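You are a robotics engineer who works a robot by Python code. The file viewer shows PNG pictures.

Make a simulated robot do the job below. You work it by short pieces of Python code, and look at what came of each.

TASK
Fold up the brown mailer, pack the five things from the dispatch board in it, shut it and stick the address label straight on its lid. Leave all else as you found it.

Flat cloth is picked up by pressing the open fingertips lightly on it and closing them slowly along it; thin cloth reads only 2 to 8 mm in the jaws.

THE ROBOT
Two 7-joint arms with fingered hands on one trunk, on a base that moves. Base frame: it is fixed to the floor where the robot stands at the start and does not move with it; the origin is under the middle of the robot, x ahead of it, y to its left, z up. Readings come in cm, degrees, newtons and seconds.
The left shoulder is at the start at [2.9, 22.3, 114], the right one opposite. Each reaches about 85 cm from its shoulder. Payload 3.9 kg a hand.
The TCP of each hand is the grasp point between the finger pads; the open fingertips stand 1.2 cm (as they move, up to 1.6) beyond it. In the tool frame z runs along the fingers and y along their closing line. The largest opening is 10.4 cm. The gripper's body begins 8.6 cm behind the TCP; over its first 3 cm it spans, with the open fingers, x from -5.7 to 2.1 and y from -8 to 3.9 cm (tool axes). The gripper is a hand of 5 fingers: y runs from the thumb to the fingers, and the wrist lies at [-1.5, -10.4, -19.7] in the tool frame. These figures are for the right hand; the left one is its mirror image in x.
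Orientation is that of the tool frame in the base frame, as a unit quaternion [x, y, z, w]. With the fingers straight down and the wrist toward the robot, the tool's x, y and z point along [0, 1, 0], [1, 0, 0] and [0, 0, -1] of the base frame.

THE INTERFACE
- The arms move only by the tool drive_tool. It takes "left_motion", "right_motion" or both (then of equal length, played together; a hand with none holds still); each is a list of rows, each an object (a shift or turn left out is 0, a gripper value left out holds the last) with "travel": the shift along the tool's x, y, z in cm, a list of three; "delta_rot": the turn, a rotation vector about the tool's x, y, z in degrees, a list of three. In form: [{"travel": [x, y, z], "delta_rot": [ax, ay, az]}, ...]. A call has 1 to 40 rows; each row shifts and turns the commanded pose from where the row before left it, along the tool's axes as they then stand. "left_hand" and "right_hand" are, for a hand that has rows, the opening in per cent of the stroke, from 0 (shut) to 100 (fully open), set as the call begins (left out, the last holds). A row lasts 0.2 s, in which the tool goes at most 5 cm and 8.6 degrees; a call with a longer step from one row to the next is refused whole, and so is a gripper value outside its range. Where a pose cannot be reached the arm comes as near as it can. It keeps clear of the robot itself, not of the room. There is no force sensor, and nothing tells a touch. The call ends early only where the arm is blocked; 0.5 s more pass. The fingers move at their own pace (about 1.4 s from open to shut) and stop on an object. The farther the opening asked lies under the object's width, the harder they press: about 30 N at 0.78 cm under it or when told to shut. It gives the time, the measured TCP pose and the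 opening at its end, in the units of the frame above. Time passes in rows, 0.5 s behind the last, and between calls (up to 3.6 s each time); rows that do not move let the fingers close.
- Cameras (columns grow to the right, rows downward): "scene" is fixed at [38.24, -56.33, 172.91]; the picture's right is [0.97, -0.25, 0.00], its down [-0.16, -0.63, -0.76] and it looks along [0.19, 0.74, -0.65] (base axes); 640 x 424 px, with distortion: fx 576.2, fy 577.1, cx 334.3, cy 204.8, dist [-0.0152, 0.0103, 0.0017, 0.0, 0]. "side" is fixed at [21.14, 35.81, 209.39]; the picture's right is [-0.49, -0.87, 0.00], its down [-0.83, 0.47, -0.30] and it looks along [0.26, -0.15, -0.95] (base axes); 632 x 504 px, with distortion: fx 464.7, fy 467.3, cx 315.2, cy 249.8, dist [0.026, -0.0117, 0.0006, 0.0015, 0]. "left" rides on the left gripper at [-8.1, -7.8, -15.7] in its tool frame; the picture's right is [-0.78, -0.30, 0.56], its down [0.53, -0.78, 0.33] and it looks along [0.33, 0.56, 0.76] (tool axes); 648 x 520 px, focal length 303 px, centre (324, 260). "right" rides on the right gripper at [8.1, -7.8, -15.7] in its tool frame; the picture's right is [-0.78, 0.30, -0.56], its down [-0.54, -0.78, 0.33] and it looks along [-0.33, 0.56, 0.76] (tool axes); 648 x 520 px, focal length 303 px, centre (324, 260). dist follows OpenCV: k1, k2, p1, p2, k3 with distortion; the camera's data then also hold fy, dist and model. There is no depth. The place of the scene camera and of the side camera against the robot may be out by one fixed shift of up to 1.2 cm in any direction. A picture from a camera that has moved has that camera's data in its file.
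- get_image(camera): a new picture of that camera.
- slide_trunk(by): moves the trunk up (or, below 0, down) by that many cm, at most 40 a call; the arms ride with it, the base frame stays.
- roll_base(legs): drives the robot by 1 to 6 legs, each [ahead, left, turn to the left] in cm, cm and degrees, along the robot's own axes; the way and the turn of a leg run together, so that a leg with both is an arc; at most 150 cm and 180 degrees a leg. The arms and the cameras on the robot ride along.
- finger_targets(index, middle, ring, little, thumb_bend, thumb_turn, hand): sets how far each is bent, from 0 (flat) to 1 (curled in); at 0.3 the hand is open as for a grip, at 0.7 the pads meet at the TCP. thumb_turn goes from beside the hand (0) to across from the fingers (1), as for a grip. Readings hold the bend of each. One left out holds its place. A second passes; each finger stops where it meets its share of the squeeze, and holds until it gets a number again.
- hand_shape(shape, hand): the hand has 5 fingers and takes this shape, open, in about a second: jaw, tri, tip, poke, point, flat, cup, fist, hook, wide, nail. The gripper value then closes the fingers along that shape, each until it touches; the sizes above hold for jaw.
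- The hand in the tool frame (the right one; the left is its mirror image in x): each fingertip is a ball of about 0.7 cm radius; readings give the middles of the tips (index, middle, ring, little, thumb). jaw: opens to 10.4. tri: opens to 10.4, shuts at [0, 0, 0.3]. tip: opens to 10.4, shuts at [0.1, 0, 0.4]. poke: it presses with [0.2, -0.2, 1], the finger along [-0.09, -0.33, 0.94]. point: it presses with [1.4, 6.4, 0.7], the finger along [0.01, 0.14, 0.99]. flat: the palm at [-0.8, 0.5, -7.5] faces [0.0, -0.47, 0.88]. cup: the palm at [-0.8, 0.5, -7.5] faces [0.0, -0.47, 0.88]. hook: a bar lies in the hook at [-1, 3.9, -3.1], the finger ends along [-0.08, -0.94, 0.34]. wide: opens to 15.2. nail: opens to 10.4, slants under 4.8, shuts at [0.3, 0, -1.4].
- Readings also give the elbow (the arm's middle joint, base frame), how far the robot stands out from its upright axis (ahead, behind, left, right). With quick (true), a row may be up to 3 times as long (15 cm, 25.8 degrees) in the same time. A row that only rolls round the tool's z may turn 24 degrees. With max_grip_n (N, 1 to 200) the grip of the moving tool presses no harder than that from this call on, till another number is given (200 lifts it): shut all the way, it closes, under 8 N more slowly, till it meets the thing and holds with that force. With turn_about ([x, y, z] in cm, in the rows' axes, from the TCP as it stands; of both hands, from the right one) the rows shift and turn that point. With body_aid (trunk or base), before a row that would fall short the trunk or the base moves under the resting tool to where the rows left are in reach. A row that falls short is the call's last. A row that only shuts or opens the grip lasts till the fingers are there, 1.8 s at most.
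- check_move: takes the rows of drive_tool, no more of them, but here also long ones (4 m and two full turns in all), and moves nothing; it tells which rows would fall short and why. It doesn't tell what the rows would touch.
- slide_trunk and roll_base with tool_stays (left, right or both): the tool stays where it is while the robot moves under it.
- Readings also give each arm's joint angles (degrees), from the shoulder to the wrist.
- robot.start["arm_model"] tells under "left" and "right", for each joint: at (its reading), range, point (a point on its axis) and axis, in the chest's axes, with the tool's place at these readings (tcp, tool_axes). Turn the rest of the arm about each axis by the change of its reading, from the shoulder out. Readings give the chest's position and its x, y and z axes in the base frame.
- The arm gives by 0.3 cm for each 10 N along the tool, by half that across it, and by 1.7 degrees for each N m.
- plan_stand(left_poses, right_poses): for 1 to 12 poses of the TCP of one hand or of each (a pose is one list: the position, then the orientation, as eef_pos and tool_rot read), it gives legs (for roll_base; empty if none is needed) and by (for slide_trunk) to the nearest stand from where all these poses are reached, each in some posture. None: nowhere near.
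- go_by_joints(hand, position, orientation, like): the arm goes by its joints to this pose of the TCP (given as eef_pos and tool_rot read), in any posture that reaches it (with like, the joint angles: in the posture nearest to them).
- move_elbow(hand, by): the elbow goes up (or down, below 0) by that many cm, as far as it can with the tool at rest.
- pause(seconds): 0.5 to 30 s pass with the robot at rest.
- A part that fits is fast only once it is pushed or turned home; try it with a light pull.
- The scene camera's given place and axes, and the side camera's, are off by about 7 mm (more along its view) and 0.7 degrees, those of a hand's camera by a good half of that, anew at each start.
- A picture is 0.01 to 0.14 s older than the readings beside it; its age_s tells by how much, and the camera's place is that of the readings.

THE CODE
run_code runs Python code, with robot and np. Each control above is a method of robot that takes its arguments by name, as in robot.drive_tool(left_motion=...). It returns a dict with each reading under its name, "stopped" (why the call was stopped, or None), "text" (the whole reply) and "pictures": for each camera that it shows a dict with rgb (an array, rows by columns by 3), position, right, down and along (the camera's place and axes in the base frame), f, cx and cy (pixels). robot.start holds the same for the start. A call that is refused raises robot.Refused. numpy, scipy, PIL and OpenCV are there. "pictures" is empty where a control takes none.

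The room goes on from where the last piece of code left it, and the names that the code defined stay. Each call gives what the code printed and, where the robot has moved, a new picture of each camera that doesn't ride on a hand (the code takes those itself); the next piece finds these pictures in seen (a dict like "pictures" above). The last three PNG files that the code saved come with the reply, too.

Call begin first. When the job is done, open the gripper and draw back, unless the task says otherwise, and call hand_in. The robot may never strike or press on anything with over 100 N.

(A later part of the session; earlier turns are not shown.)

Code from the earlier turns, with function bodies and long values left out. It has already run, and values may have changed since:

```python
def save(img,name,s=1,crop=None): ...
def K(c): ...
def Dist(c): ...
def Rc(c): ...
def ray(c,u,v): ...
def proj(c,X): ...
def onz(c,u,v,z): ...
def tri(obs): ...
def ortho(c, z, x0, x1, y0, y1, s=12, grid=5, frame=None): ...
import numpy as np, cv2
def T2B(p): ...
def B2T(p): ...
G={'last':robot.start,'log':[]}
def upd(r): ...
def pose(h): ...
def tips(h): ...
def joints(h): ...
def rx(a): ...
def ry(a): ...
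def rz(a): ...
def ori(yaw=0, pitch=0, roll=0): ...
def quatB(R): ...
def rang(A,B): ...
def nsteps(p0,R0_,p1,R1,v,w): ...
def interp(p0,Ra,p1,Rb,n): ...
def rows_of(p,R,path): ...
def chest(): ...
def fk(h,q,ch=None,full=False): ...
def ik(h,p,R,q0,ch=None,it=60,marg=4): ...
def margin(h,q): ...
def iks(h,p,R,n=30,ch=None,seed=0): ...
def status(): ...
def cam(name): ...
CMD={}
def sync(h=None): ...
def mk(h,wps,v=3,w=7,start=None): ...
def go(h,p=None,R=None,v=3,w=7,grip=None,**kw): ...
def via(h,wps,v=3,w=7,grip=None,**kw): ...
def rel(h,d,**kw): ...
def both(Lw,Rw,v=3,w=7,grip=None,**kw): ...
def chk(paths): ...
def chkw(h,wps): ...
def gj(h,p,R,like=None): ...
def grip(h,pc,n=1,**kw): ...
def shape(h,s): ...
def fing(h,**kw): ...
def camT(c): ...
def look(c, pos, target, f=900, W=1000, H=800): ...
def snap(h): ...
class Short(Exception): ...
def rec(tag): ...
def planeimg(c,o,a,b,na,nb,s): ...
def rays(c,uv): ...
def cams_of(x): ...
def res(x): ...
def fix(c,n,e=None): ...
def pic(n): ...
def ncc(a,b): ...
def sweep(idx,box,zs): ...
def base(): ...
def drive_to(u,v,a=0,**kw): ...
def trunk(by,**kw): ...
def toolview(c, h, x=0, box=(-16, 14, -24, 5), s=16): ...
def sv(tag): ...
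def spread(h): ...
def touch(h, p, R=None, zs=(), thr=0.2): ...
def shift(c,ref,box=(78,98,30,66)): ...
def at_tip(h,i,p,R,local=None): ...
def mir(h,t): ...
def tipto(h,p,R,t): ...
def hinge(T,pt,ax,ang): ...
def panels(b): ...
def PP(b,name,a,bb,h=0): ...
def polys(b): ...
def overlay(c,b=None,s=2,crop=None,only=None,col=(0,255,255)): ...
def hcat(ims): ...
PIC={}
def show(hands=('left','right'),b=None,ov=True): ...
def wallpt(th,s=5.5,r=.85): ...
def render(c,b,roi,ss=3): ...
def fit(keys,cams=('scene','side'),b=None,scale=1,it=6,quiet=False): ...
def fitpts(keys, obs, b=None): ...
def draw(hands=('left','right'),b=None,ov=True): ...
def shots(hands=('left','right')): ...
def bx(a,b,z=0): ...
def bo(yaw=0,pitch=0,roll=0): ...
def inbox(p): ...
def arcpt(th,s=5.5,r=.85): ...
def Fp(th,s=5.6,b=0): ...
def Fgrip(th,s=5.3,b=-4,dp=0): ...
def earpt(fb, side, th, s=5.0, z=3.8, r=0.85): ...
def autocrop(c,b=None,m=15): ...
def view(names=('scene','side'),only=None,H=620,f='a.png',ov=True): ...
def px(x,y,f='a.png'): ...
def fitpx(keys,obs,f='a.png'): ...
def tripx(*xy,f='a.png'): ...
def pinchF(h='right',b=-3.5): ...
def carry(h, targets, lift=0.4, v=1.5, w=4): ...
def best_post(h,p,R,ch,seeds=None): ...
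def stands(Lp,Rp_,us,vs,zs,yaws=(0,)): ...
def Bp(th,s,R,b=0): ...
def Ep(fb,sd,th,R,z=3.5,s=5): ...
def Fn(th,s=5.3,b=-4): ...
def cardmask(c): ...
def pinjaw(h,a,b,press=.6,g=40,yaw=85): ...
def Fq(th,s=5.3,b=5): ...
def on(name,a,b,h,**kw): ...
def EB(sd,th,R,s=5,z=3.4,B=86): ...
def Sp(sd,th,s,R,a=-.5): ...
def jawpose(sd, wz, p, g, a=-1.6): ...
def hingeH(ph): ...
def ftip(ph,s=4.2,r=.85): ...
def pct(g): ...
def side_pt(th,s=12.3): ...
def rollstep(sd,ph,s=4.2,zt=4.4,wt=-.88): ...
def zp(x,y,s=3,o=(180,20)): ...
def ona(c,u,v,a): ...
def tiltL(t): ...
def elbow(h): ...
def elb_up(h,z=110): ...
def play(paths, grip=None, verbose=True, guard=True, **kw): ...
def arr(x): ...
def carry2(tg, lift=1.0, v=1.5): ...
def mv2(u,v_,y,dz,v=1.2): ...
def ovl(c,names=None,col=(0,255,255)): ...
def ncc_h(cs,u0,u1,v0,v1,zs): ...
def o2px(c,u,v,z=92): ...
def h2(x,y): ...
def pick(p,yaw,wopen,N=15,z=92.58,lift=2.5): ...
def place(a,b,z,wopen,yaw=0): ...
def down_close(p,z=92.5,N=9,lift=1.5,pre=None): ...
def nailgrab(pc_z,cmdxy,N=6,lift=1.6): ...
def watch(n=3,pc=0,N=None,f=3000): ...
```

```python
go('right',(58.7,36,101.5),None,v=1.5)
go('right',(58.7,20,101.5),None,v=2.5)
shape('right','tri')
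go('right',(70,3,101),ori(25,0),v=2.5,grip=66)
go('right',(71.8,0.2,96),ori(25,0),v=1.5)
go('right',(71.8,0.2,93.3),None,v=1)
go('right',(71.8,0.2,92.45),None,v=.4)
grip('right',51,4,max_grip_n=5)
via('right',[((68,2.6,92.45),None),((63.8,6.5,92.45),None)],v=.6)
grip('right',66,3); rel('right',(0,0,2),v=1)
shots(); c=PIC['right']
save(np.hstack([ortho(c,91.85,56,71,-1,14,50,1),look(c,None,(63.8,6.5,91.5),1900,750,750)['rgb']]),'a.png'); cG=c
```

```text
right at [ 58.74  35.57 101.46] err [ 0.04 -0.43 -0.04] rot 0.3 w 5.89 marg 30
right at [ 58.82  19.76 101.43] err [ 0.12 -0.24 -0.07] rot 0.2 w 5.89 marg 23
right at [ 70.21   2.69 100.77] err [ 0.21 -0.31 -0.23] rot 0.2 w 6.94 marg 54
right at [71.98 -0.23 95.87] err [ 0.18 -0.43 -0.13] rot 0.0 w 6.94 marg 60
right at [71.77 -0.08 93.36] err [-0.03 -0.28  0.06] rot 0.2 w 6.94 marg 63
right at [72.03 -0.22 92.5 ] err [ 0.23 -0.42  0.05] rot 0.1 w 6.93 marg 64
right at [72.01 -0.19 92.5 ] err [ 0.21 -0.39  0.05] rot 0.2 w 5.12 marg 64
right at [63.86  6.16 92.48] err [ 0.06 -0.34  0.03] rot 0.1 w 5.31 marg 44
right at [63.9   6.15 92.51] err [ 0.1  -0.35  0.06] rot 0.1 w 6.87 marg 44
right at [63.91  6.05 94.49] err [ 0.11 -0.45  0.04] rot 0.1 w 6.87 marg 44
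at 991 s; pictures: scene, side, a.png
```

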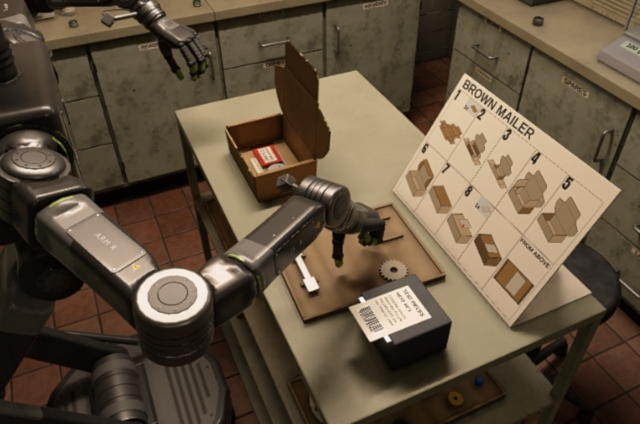

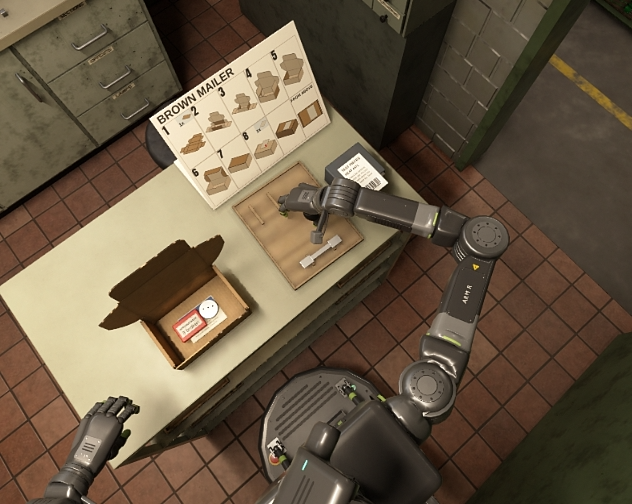

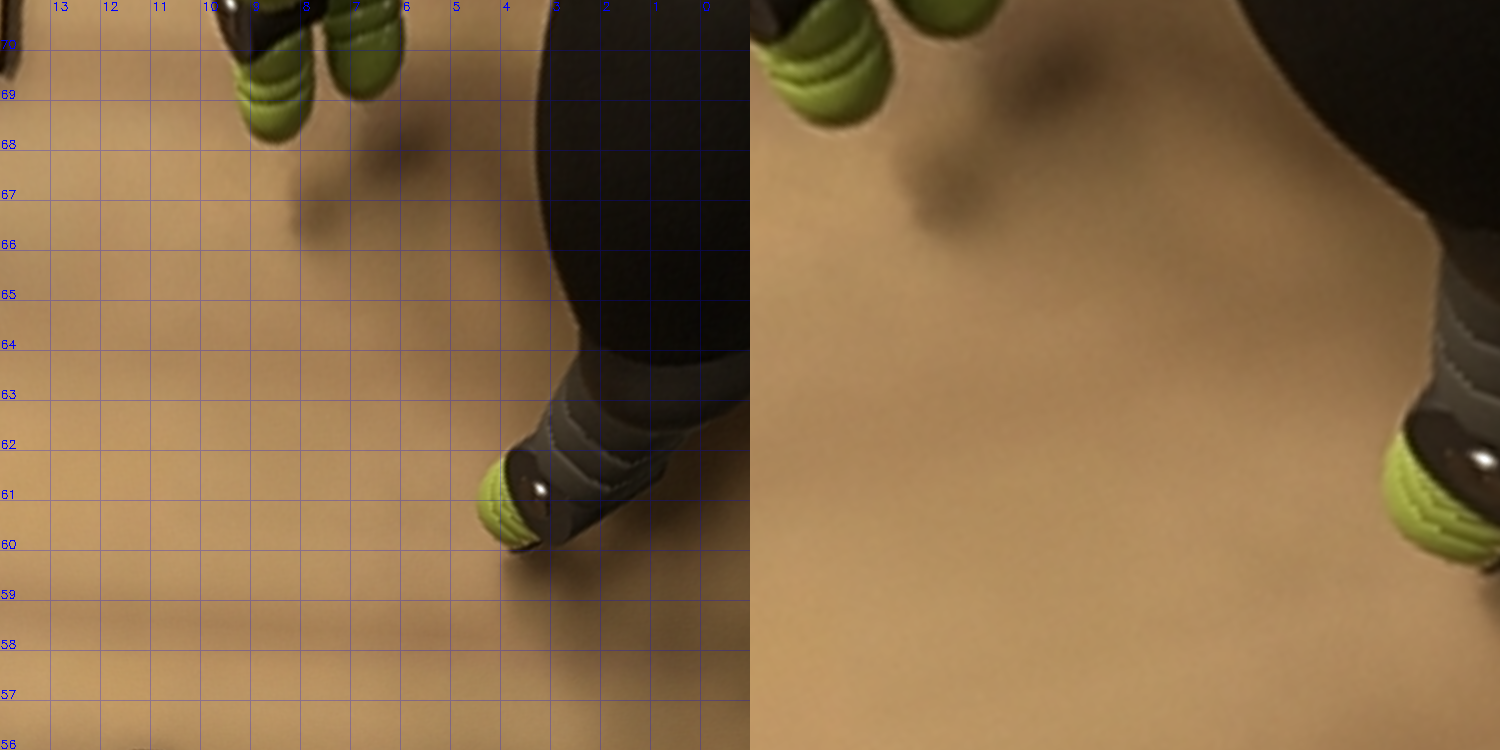

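```python
rel('right',(0,0,3),v=1.5)
shape('right','tip'); grip('right',70,3,verbose=False); grip('right',54,4,max_grip_n=10)
print(G['last']['right_fingertips'])
def ttest(p,R,z0,lab):
    go('right',(p[0],p[1],z0+1.5),R,v=1.5,verbose=False); out=[]
    for z in np.arange(z0,z0-2,-.2):
        go('right',(p[0],p[1],z),None,v=.3,verbose=False); q=pose('right')[0]; out.append(round(float(q[2]-z),2))
        if len(out)>1 and out[-1]>min(out)+.3: break
    t=tips('right'); print(lab,G['last']['right_width'],out,q[2].round(2),t[:,2].round(2),'elb',elbow('right').round(0))
    rel('right',(0,0,1.5),v=1,verbose=False)
for r in (0,-25,-45):
    ttest((63,11),ori(0,0,r),92.9 if r==0 else 92.8,r)
shots()
```

```text
right at [63.85  6.   97.38] err [ 0.05 -0.5  -0.07] rot 0.0 w 6.87 marg 43
right at [63.89  6.01 97.4 ] err [ 0.09 -0.49 -0.05] rot 0.1 w 5.65 marg 43
[[-0.05, 3.47, 0.43], [-0.93, -0.41, -4.75], [-2.51, -0.64, -5.51], [-3.57, -0.77, -6.08], [0.01, -3.67, 0.34]]
0 5.58 [0.03, 0.12, -0.08, 0.09, 0.41] 92.51 [92.09 97.26 98.02 98.59 92.16] elb [ 31. -12. 114.]
-25 5.67 [0.07, 0.07, -0.04, 0.14, 0.43] 92.43 [92.08 97.13 98.48 99.44 92.17] elb [ 37.  -8. 114.]
-45 5.72 [0.14, 0.15, 0.19, 0.18, 0.38, 0.57] 92.37 [92.18 96.38 98.04 99.19 92.23] elb [ 41.  -4. 113.]
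at 1016 s; pictures: scene, side
```

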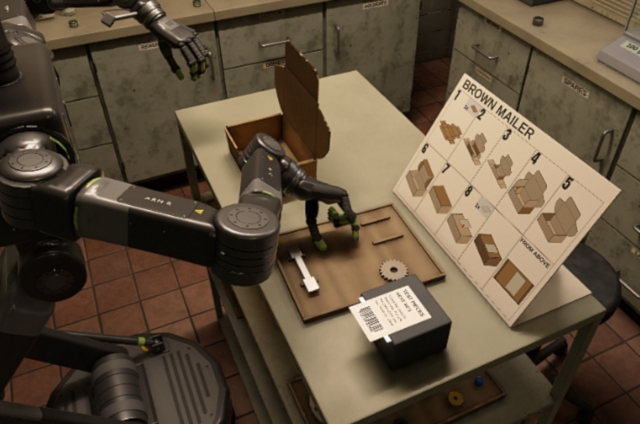

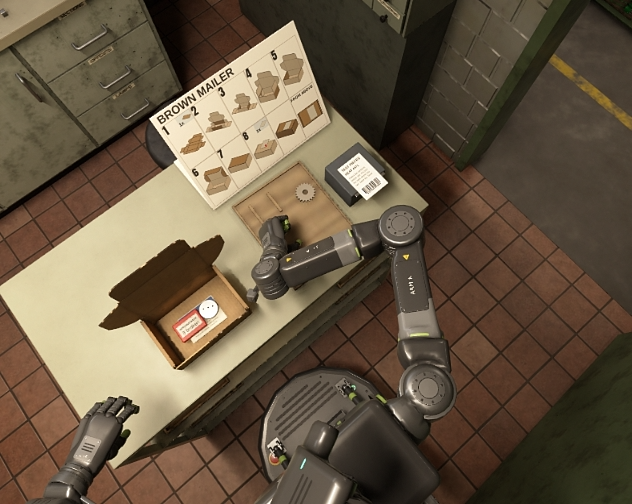

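```python
go('right',(64,8,98),ori(20,0),v=2,w=6)
shape('right','poke'); print(G['last']['right_fingertips'])
go('right',(69,1.5,97),ori(20,15),v=2)
shots(); c=PIC['right']
save(np.hstack([ortho(c,91.9,62,77,-7,8,50,1),ortho(PIC['side'],91.9,62,77,-7,8,50,1)]),'a.png')
```

```text
right at [64.03  7.51 98.16] err [ 0.03 -0.49  0.16] rot 0.4 w 5.7 marg 40
[[0.21, 0.63, 0.5], [-0.88, -0.41, -4.4], [-2.5, -0.67, -5.25], [-3.82, -0.82, -5.76], [1.06, 0.08, -3.94]]
right at [69.    1.05 97.03] err [-0.   -0.45  0.03] rot 0.2 w 0.0 marg 50
at 1022 s; pictures: scene, side, a.png
```

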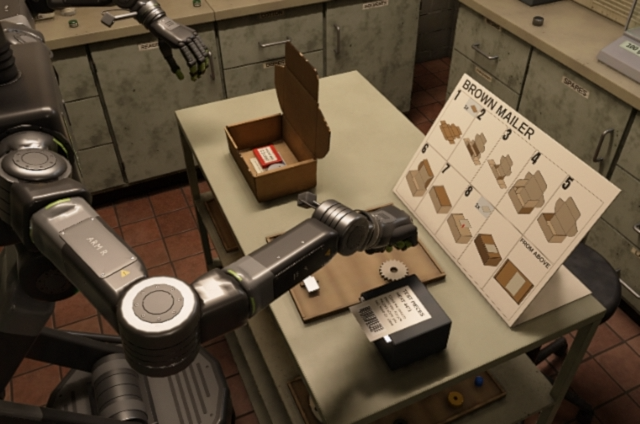

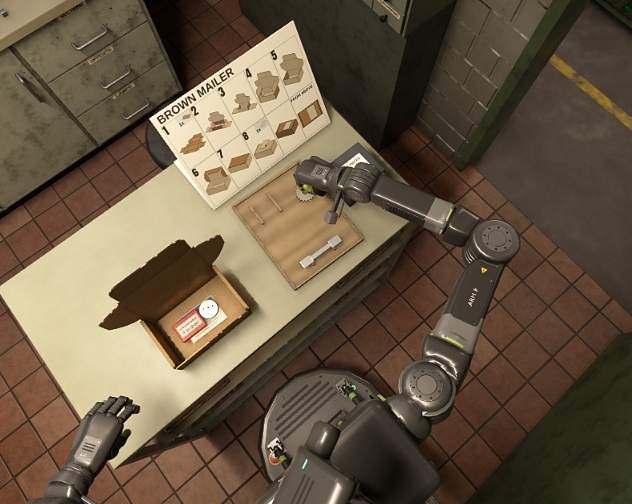

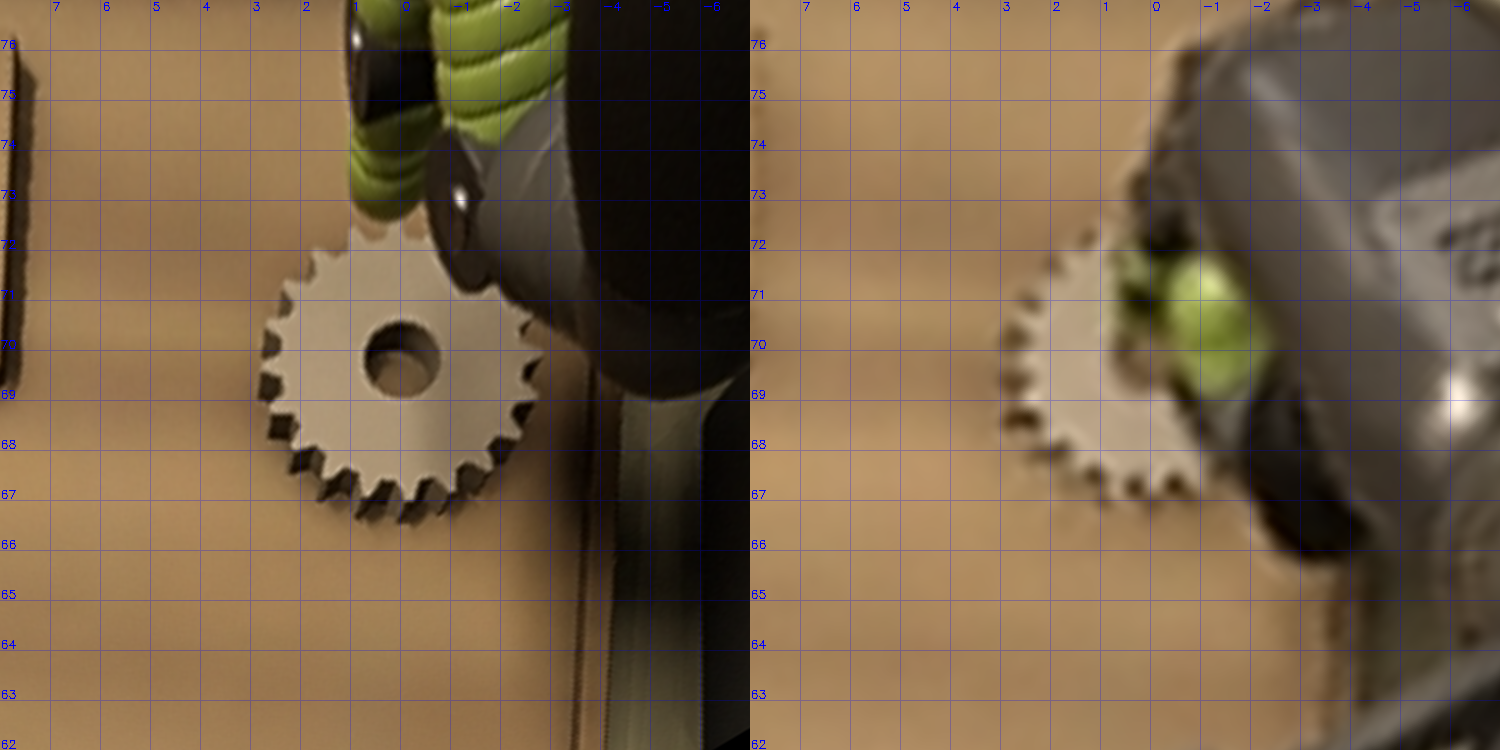

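```python
R=ori(10,5,-15); tl=np.array([.21,.63,.5])
def tp(p): return np.array(p)-R@tl
go('right',tp((69.7,.4,95)),R,v=1.2,w=5)
go('right',tp((69.7,.4,93.3)),R,v=.6); print(tips('right')[0])
for z in (92.9,92.7,92.5,92.3):
    go('right',tp((69.7,.4,z)),R,v=.3,verbose=False); print(z,tips('right')[0].round(2))
shots(); A=[look(PIC['right'],None,(69.8,0,92),1300,600,500)['rgb']]
via('right',[(tp((66.5,2.6,92.3)),R),(tp((63,8,92.3)),R)],v=.6)
shots(); A+=[look(PIC['right'],None,(63,7.7,92),1300,600,500)['rgb']]
rel('right',(0,0,4),v=.7)
shots(); A+=[cv2.resize(ortho(PIC['right'],91.9,57,69,1,15.4,42,1),(600,500))]; save(np.hstack(A),'a.png')
```

```text
right at [69.15 -0.35 95.61] err [ 0.1  -0.56  0.13] rot 0.3 w 0.0 marg 46
right at [69.12 -0.23 93.79] err [ 0.07 -0.44  0.01] rot 0.2 w 0.0 marg 47
[69.13  0.01 93.43]
92.9 [69.1  -0.13 93.04]
92.7 [69.14  0.06 92.78]
92.5 [69.21  0.01 92.62]
92.3 [69.27  0.06 92.54]
right at [62.43  7.49 92.83] err [ 0.09 -0.32  0.05] rot 0.3 w 0.0 marg 27
right at [62.47  7.51 96.83] err [ 0.12 -0.3   0.05] rot 0.3 w 0.0 marg 26
at 1033 s; pictures: scene, side, a.png
```

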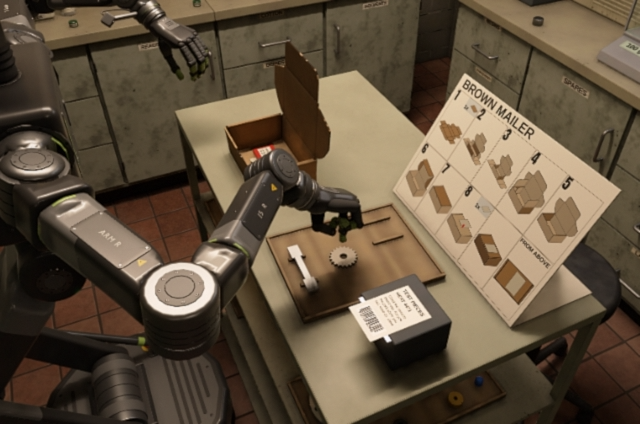

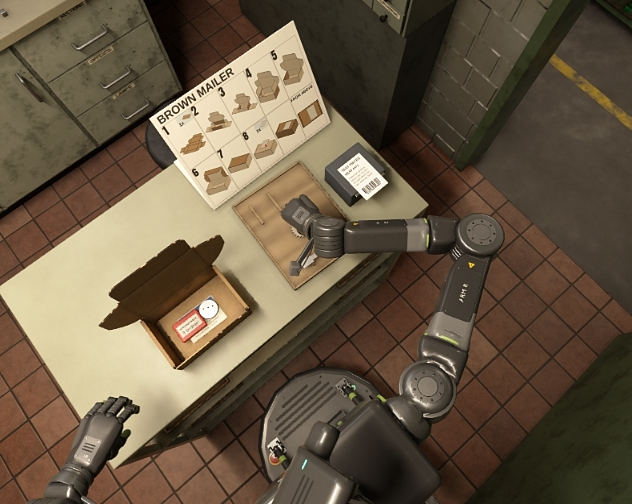

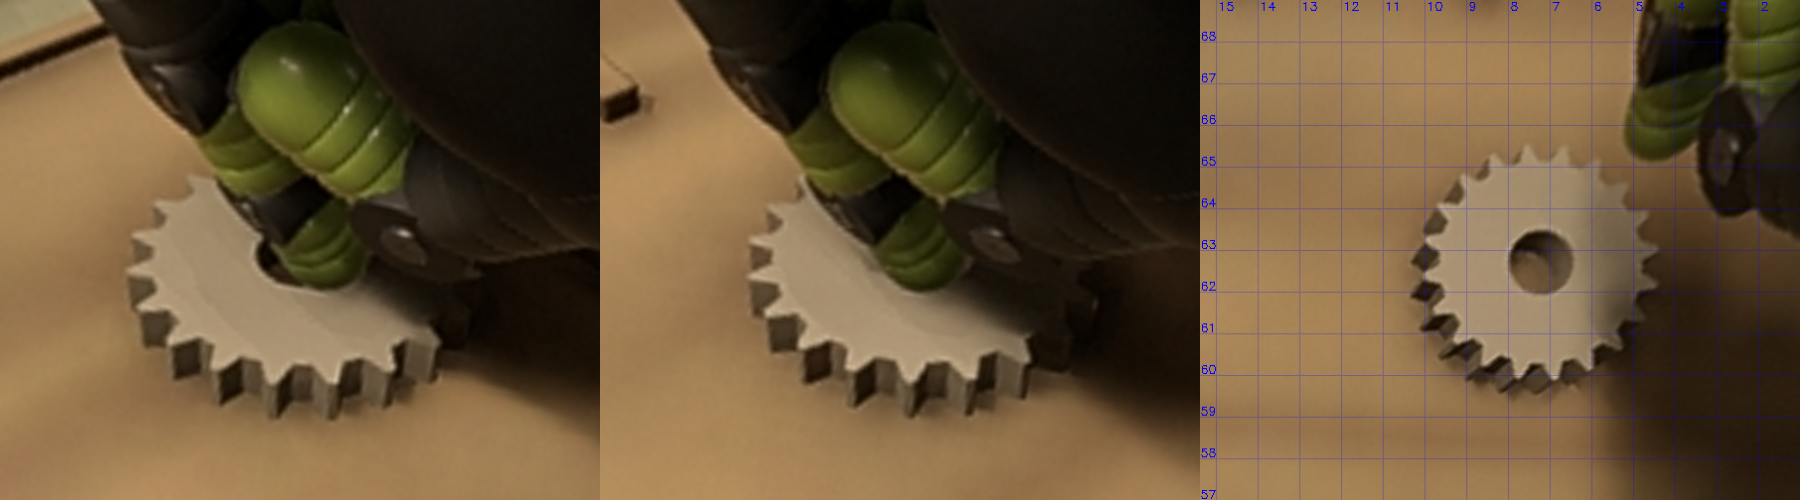

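```python
go('right',(62.7,7.55,97),ori(20,0),v=1.5,w=5)
shape('right','nail'); grip('right',64,5,verbose=False)
go('right',(62.7,7.55,93),None,v=1); e=pose('right')[0]-CMD['right'][0]
xy=np.array([62.75,7.25])-e[:2]; print(xy)
nailgrab([(64,92.0),(60,91.6),(56,91.2),(52,90.95),(0,90.85),(0,90.8)],xy,N=8)
```

```text
right at [62.77  7.26 96.98] err [ 0.07 -0.29 -0.02] rot 0.2 w 0.0 marg 38
right at [62.77  7.33 93.08] err [ 0.07 -0.22  0.08] rot 0.2 w 6.67 marg 38
[62.68  7.47]
64 92.0 [62.7   7.2  92.14] 6.66 [92.12 92.18]
60 91.6 [62.81  7.17 91.98] 6.54 [92.05 92.13]
56 91.2 [62.8   7.18 91.97] 6.53 [92.06 92.16]
52 90.95 [62.83  7.17 91.96] 6.53 [92.04 92.16]
0 90.85 [62.86  7.18 91.96] 6.51 [92.04 92.16]
0 90.8 [62.75  7.29 92.04] 6.51 [92.11 92.25]
right at [62.83  7.18 92.49] err [ 0.15 -0.29  0.09] rot 0.3 w 6.48 marg 39
1048.3 5.4 [92.66 93.94]
1049.5 4.34 [93.93 93.91]
1050.8 2.24 [93.66 93.83]
at 1051 s; pictures: scene, side, a.png
```

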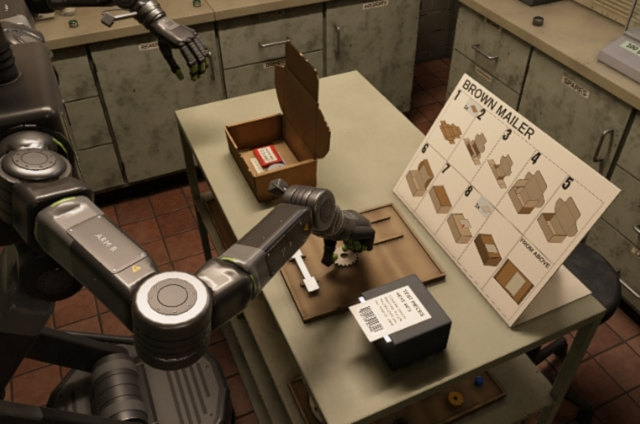

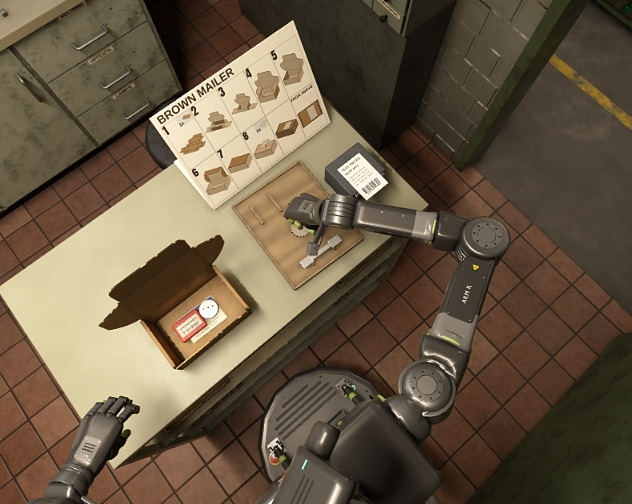

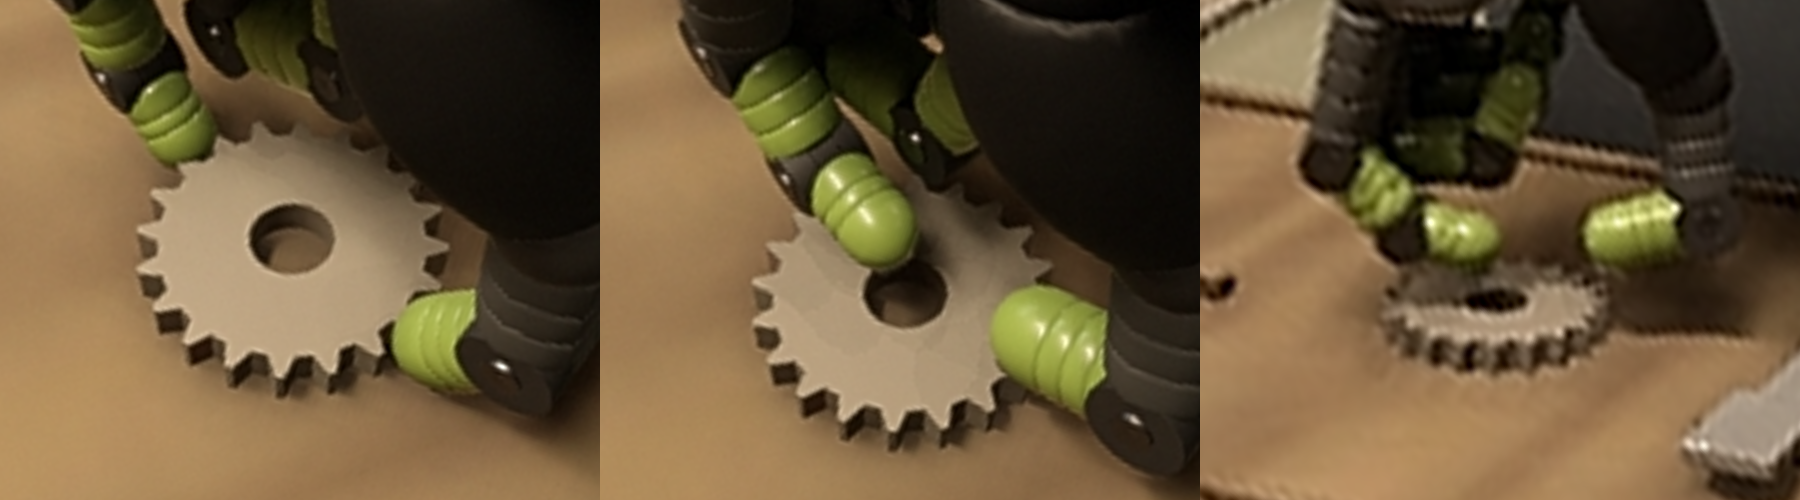

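```python
rel('right',(0,0,1.2),v=.6); grip('right',64,4,verbose=False,max_grip_n=15); grip('right',56,4)
shots(); c=PIC['right']
save(ortho(c,91.9,56,71,-1,14,50,1),'a.png')
```

```text
right at [62.75  7.13 93.57] err [ 0.07 -0.34 -0.03] rot 0.1 w 0.03 marg 38
right at [62.71  7.16 93.61] err [ 0.03 -0.31  0.01] rot 0.1 w 5.75 marg 38
at 1056 s; pictures: scene, side, a.png
```

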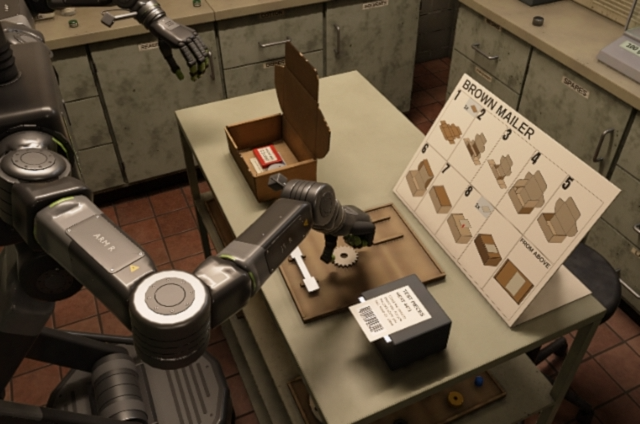

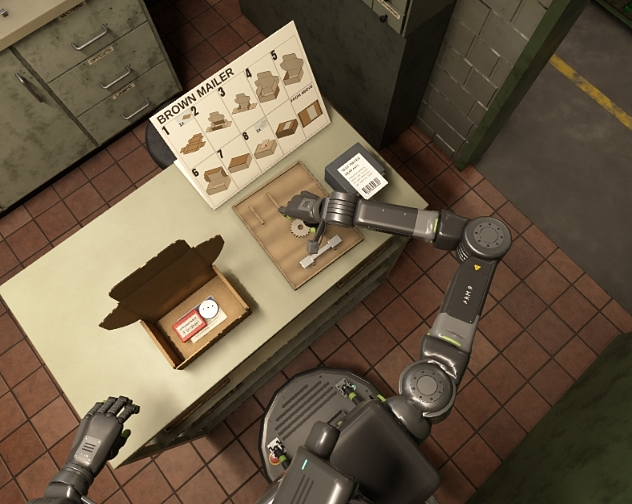

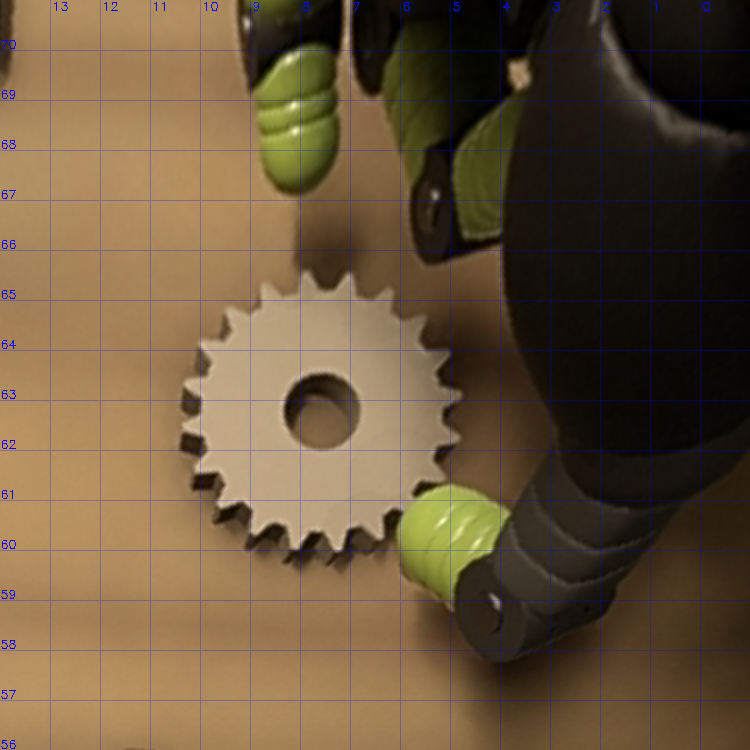

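```python
go('right',(62.72,7.85,92.9),ori(16,0),v=.5); e=pose('right')[0]-CMD['right'][0]
xy=np.array([62.78,7.55])-e[:2]; print(xy)
go('right',(*xy,91.8),None,v=.3); go('right',(*xy,91.45),None,v=.2); print(tips('right')[[0,4]])
nailgrab([(51,91.25),(46,91.1),(0,91.05)],xy,N=12)
```

```text
right at [62.86  7.61 92.86] err [ 0.14 -0.24 -0.04] rot 0.2 w 5.78 marg 37
[62.64  7.79]
right at [62.73  7.41 91.74] err [ 0.09 -0.39 -0.06] rot 0.2 w 5.78 marg 38
right at [62.73  7.54 91.47] err [ 0.09 -0.25  0.02] rot 0.2 w 5.77 marg 38
[[66.24  8.59 92.1 ]
 [59.18  6.61 92.3 ]]
51 91.25 [62.62  7.44 91.25] 5.5 [92.14 92.32]
46 91.1 [62.62  7.45 91.2 ] 5.44 [92.03 92.26]
0 91.05 [62.7   7.57 91.15] 5.43 [91.98 92.2 ]
right at [62.73  7.4  92.64] err [ 0.09 -0.4  -0.01] rot 0.2 w 5.36 marg 37
1063.9 5.36 [93.68 93.7 ]
1064.6 5.36 [93.68 93.7 ]
1065.3 5.36 [93.68 93.7 ]
at 1065 s; pictures: scene, side, a.png
```

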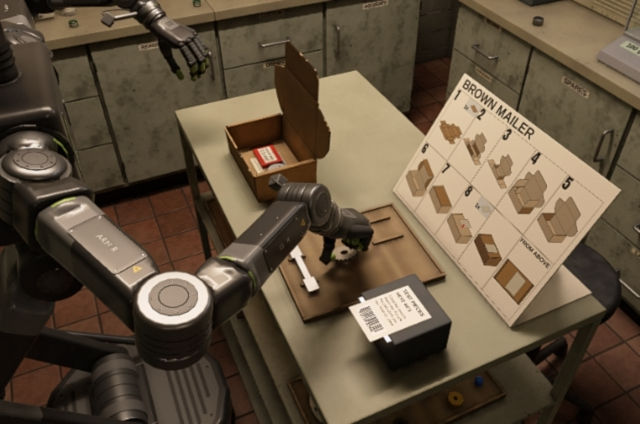

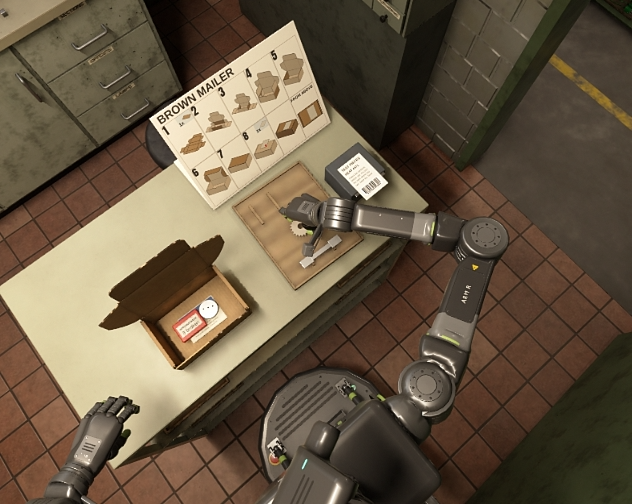

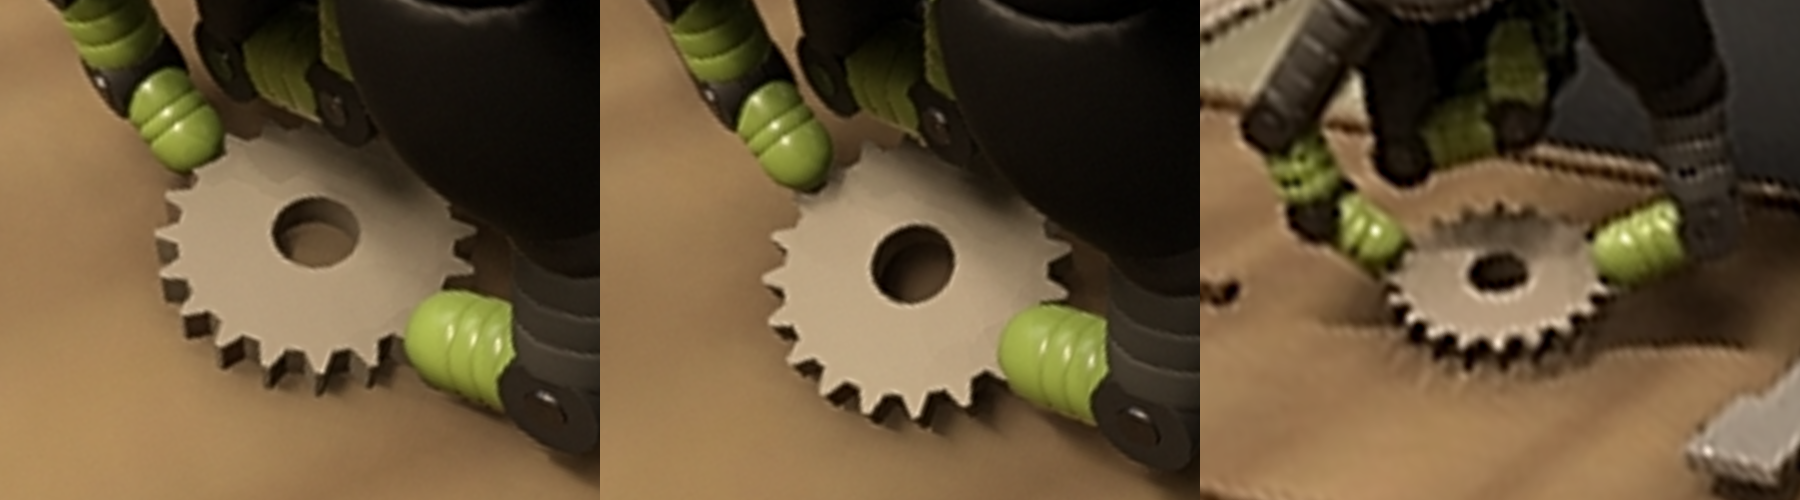

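```python
z=CMD['right'][0][2]
via('right',[((64.5,10.3,z),None),((73.3,10.25,z),None)],v=.9)
print(G['last']['right_width'])
shots(); A=[look(PIC['right'],None,CMD['right'][0]+[0,0,0],1100,600,500)['rgb'],look(PIC['left'],None,CMD['right'][0],3500,600,500)['rgb'],cv2.resize(ortho(PIC['right'],92,67,79,3,17.4,42,1),(600,500))]
save(np.hstack(A),'a.png')
```

```text
right at [73.31  9.86 92.66] err [ 0.01 -0.39  0.01] rot 0.1 w 5.36 marg 62
5.36
at 1069 s; pictures: scene, side, a.png
```

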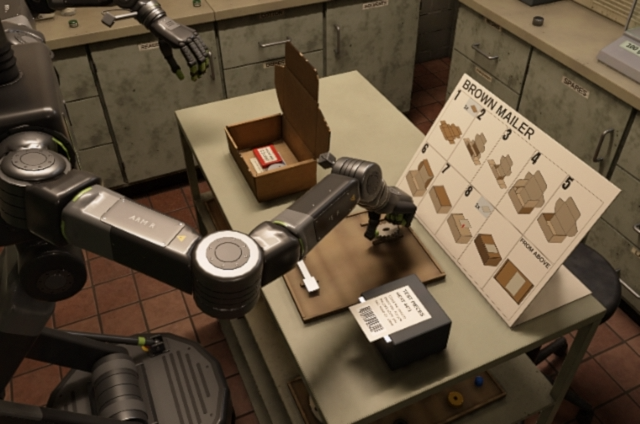

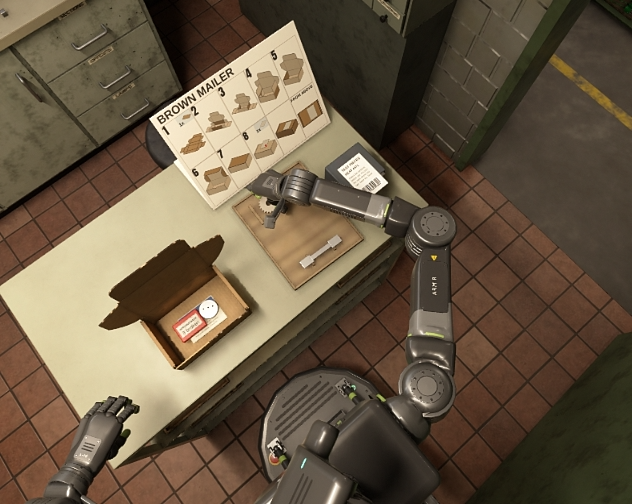

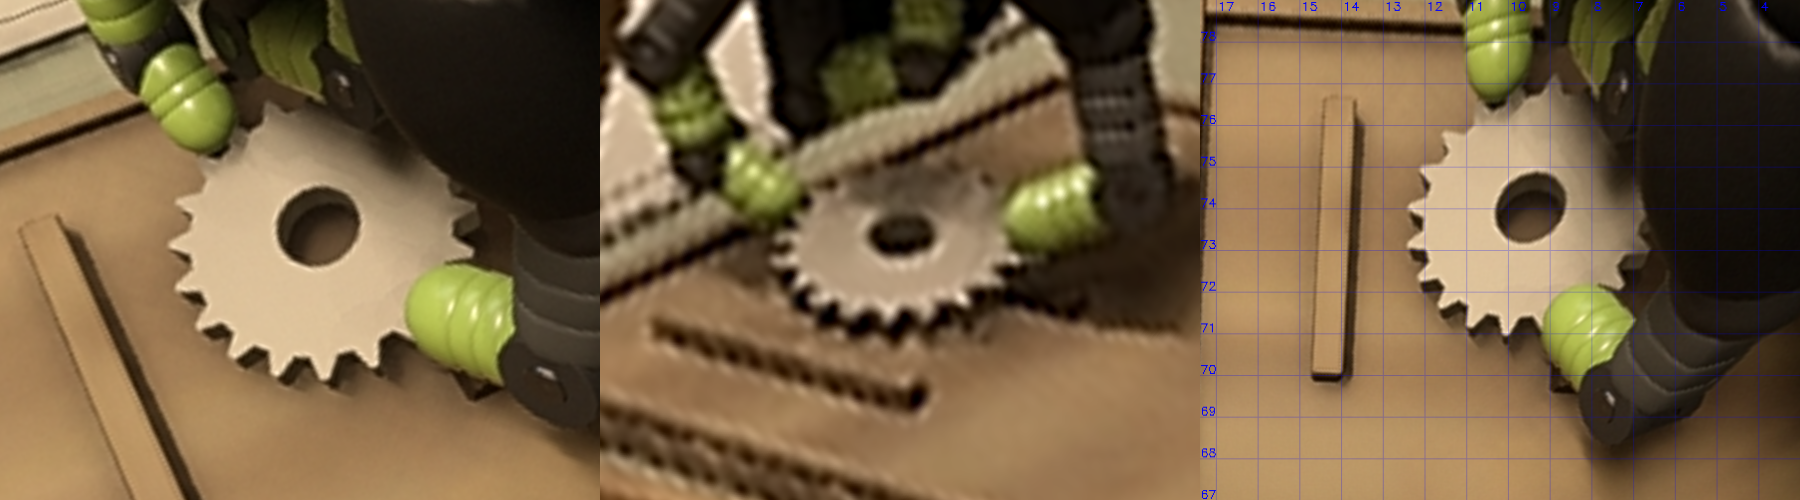

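```python
rel('right',(0,.2,-.5),v=.2)
go('right',CMD['right'][0]+[0,0,.35],None,v=.15,grip=59); grip('right',59,2)
rel('right',(0,0,3.5),v=.6)
shape('right','tri')
go('right',(73.3,10.6,95),ori(0,0),v=1,grip=68)
shots(); A=[look(PIC['right'],None,(73.3,10,92),1300,600,500)['rgb'],look(PIC['scene'],None,(73.3,10,92),6000,600,500)['rgb'],cv2.resize(ortho(PIC['right'],92.5,67,79,3,17.4,42,1),(600,500))]
save(np.hstack(A),'a.png')
```

```text
right at [73.29 10.1  92.17] err [-0.01 -0.35  0.02] rot 0.1 w 5.34 marg 63
right at [73.34 10.14 92.51] err [ 0.04 -0.31  0.01] rot 0.1 w 6.01 marg 62
right at [73.36 10.14 92.51] err [ 0.06 -0.31  0.01] rot 0.1 w 6.08 marg 62
right at [73.36 10.12 95.92] err [ 0.06 -0.33 -0.08] rot 0.1 w 6.08 marg 59
right at [73.43 10.15 94.89] err [ 0.13 -0.45 -0.11] rot 0.3 w 6.92 marg 54
at 1075 s; pictures: scene, side, a.png
```

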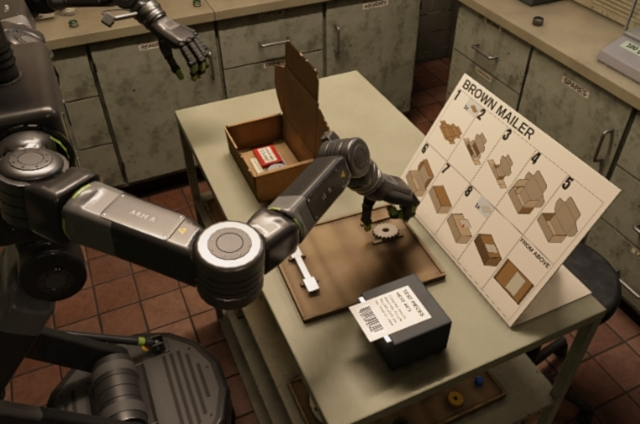

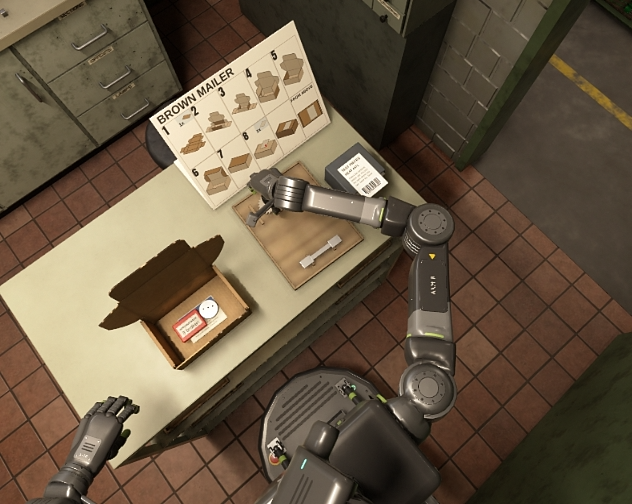

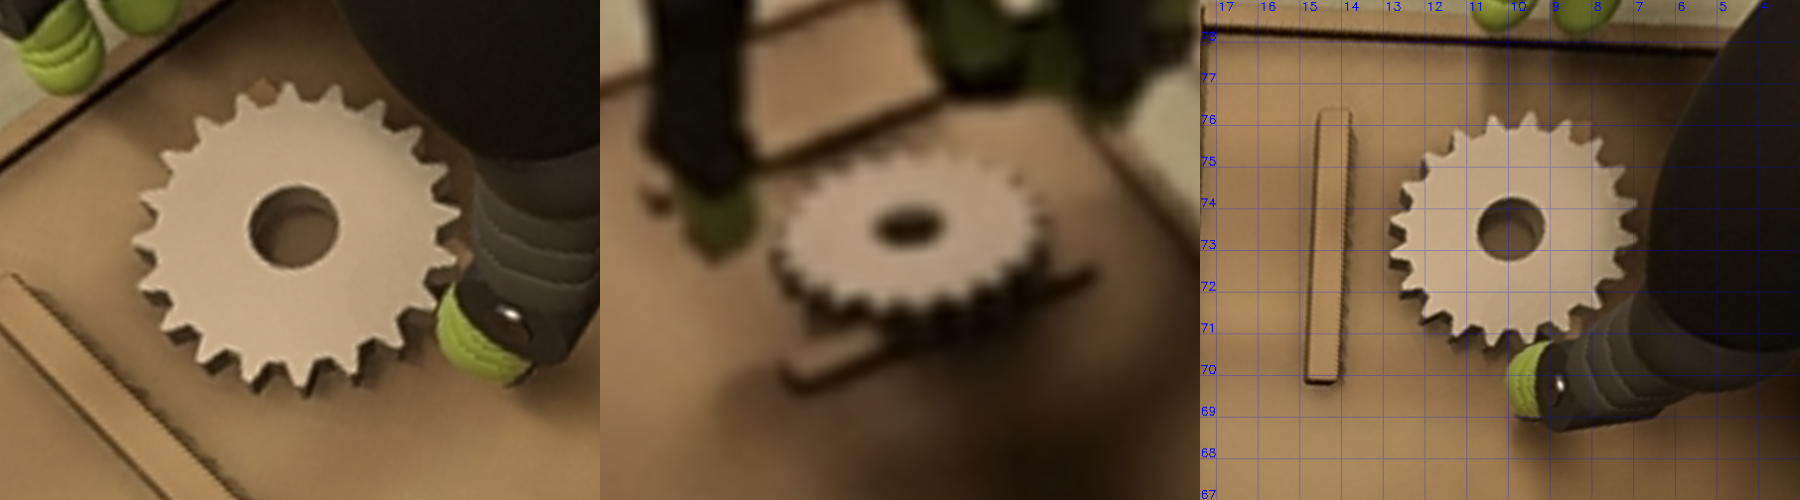

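```python
go('right',(73.4,10.5,93.6),ori(4,0),v=.5)
down_close((73.5,10.1),z=92.55,N=14,lift=2,pre=66)
shots(); save(np.hstack([look(PIC['right'],None,CMD['right'][0]-[0,0,.5],1100,600,500)['rgb'],look(PIC['left'],None,CMD['right'][0],3500,600,500)['rgb'],look(PIC['scene'],None,CMD['right'][0],5000,600,500)['rgb']]),'a.png')
```

```text
right at [73.41 10.15 93.49] err [ 0.01 -0.35 -0.11] rot 0.2 w 7.17 marg 58
right at [73.31 10.11 93.09] err [-0.09 -0.39 -0.16] rot 0.2 w 6.92 marg 58
right at [73.65  9.99 92.58] err [ 0.08 -0.42 -0.05] rot 0.2 w 6.93 marg 59
[[77.74 11.1  92.22]
 [77.82  9.32 92.11]
 [69.52  9.69 92.31]]
right at [73.62 10.03 92.55] err [ 0.05 -0.39 -0.08] rot 0.2 w 4.59 marg 59
[[76.28 11.09 92.13]
 [76.62  9.33 92.14]
 [70.21  9.79 92.18]]
right at [73.6  10.1  94.46] err [ 0.03 -0.31 -0.17] rot 0.1 w 4.58 marg 57
1082.5 4.57
1083.2 4.57
1083.9 4.57
at 1084 s; pictures: scene, side, a.png
```

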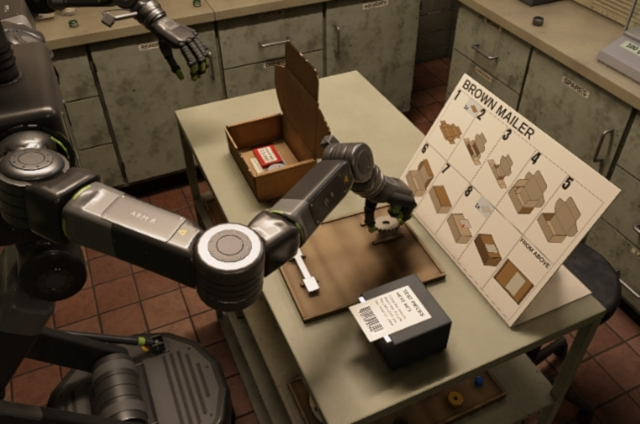

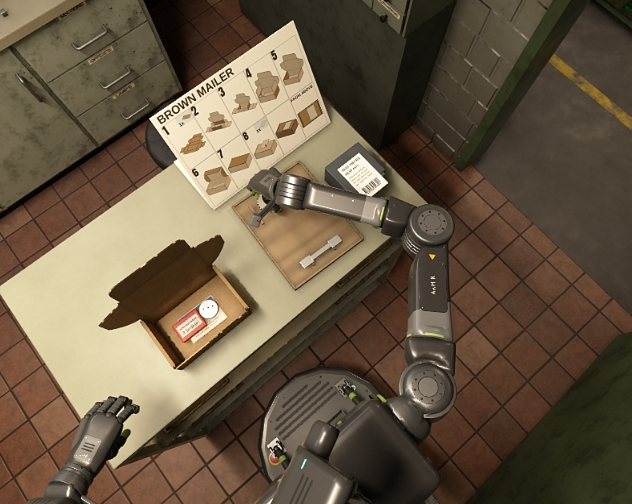

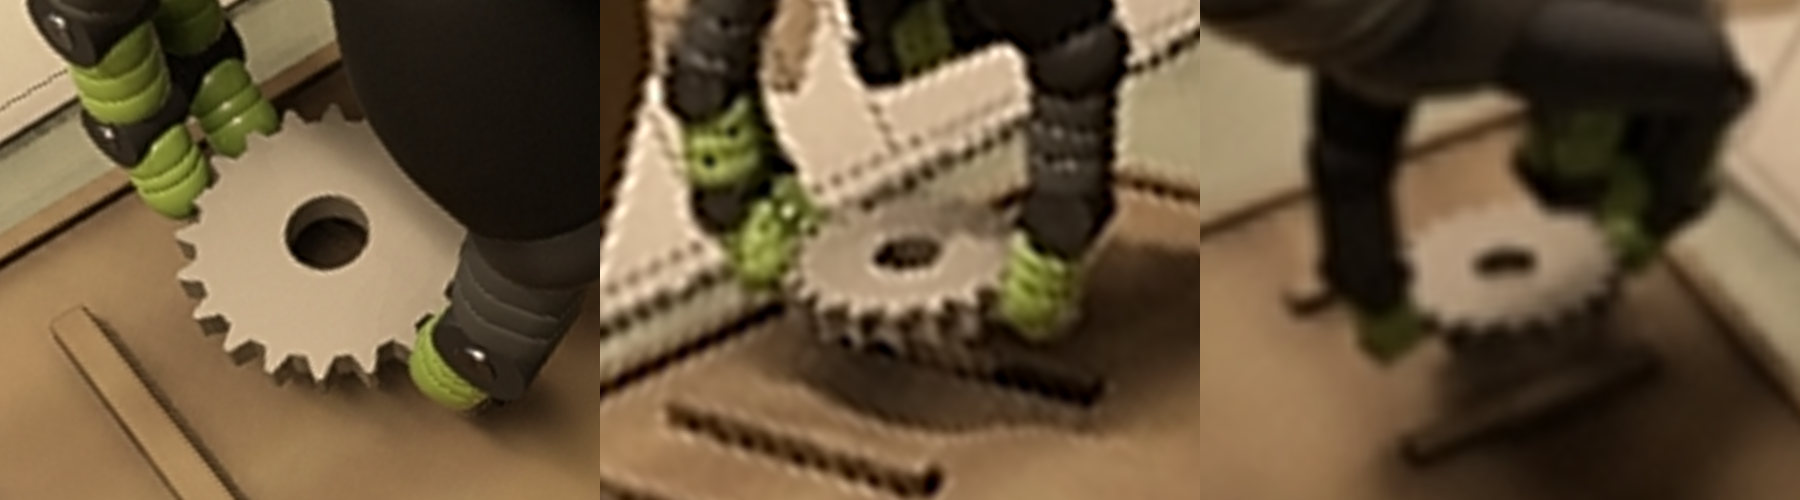

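```python
fit(['u','v','yaw','lid'])
save(np.hstack([ortho(PIC['side'],91.8,52,69,30,54,36,1),ortho(PIC['left'],91.8,52,69,30,54,36,1)]),'a.png')
```

```text
fit {'u': 59.94, 'v': 42.19, 'yaw': 0.38, 'lid': 0.5} 15458
at 1084 s; pictures: a.png
```

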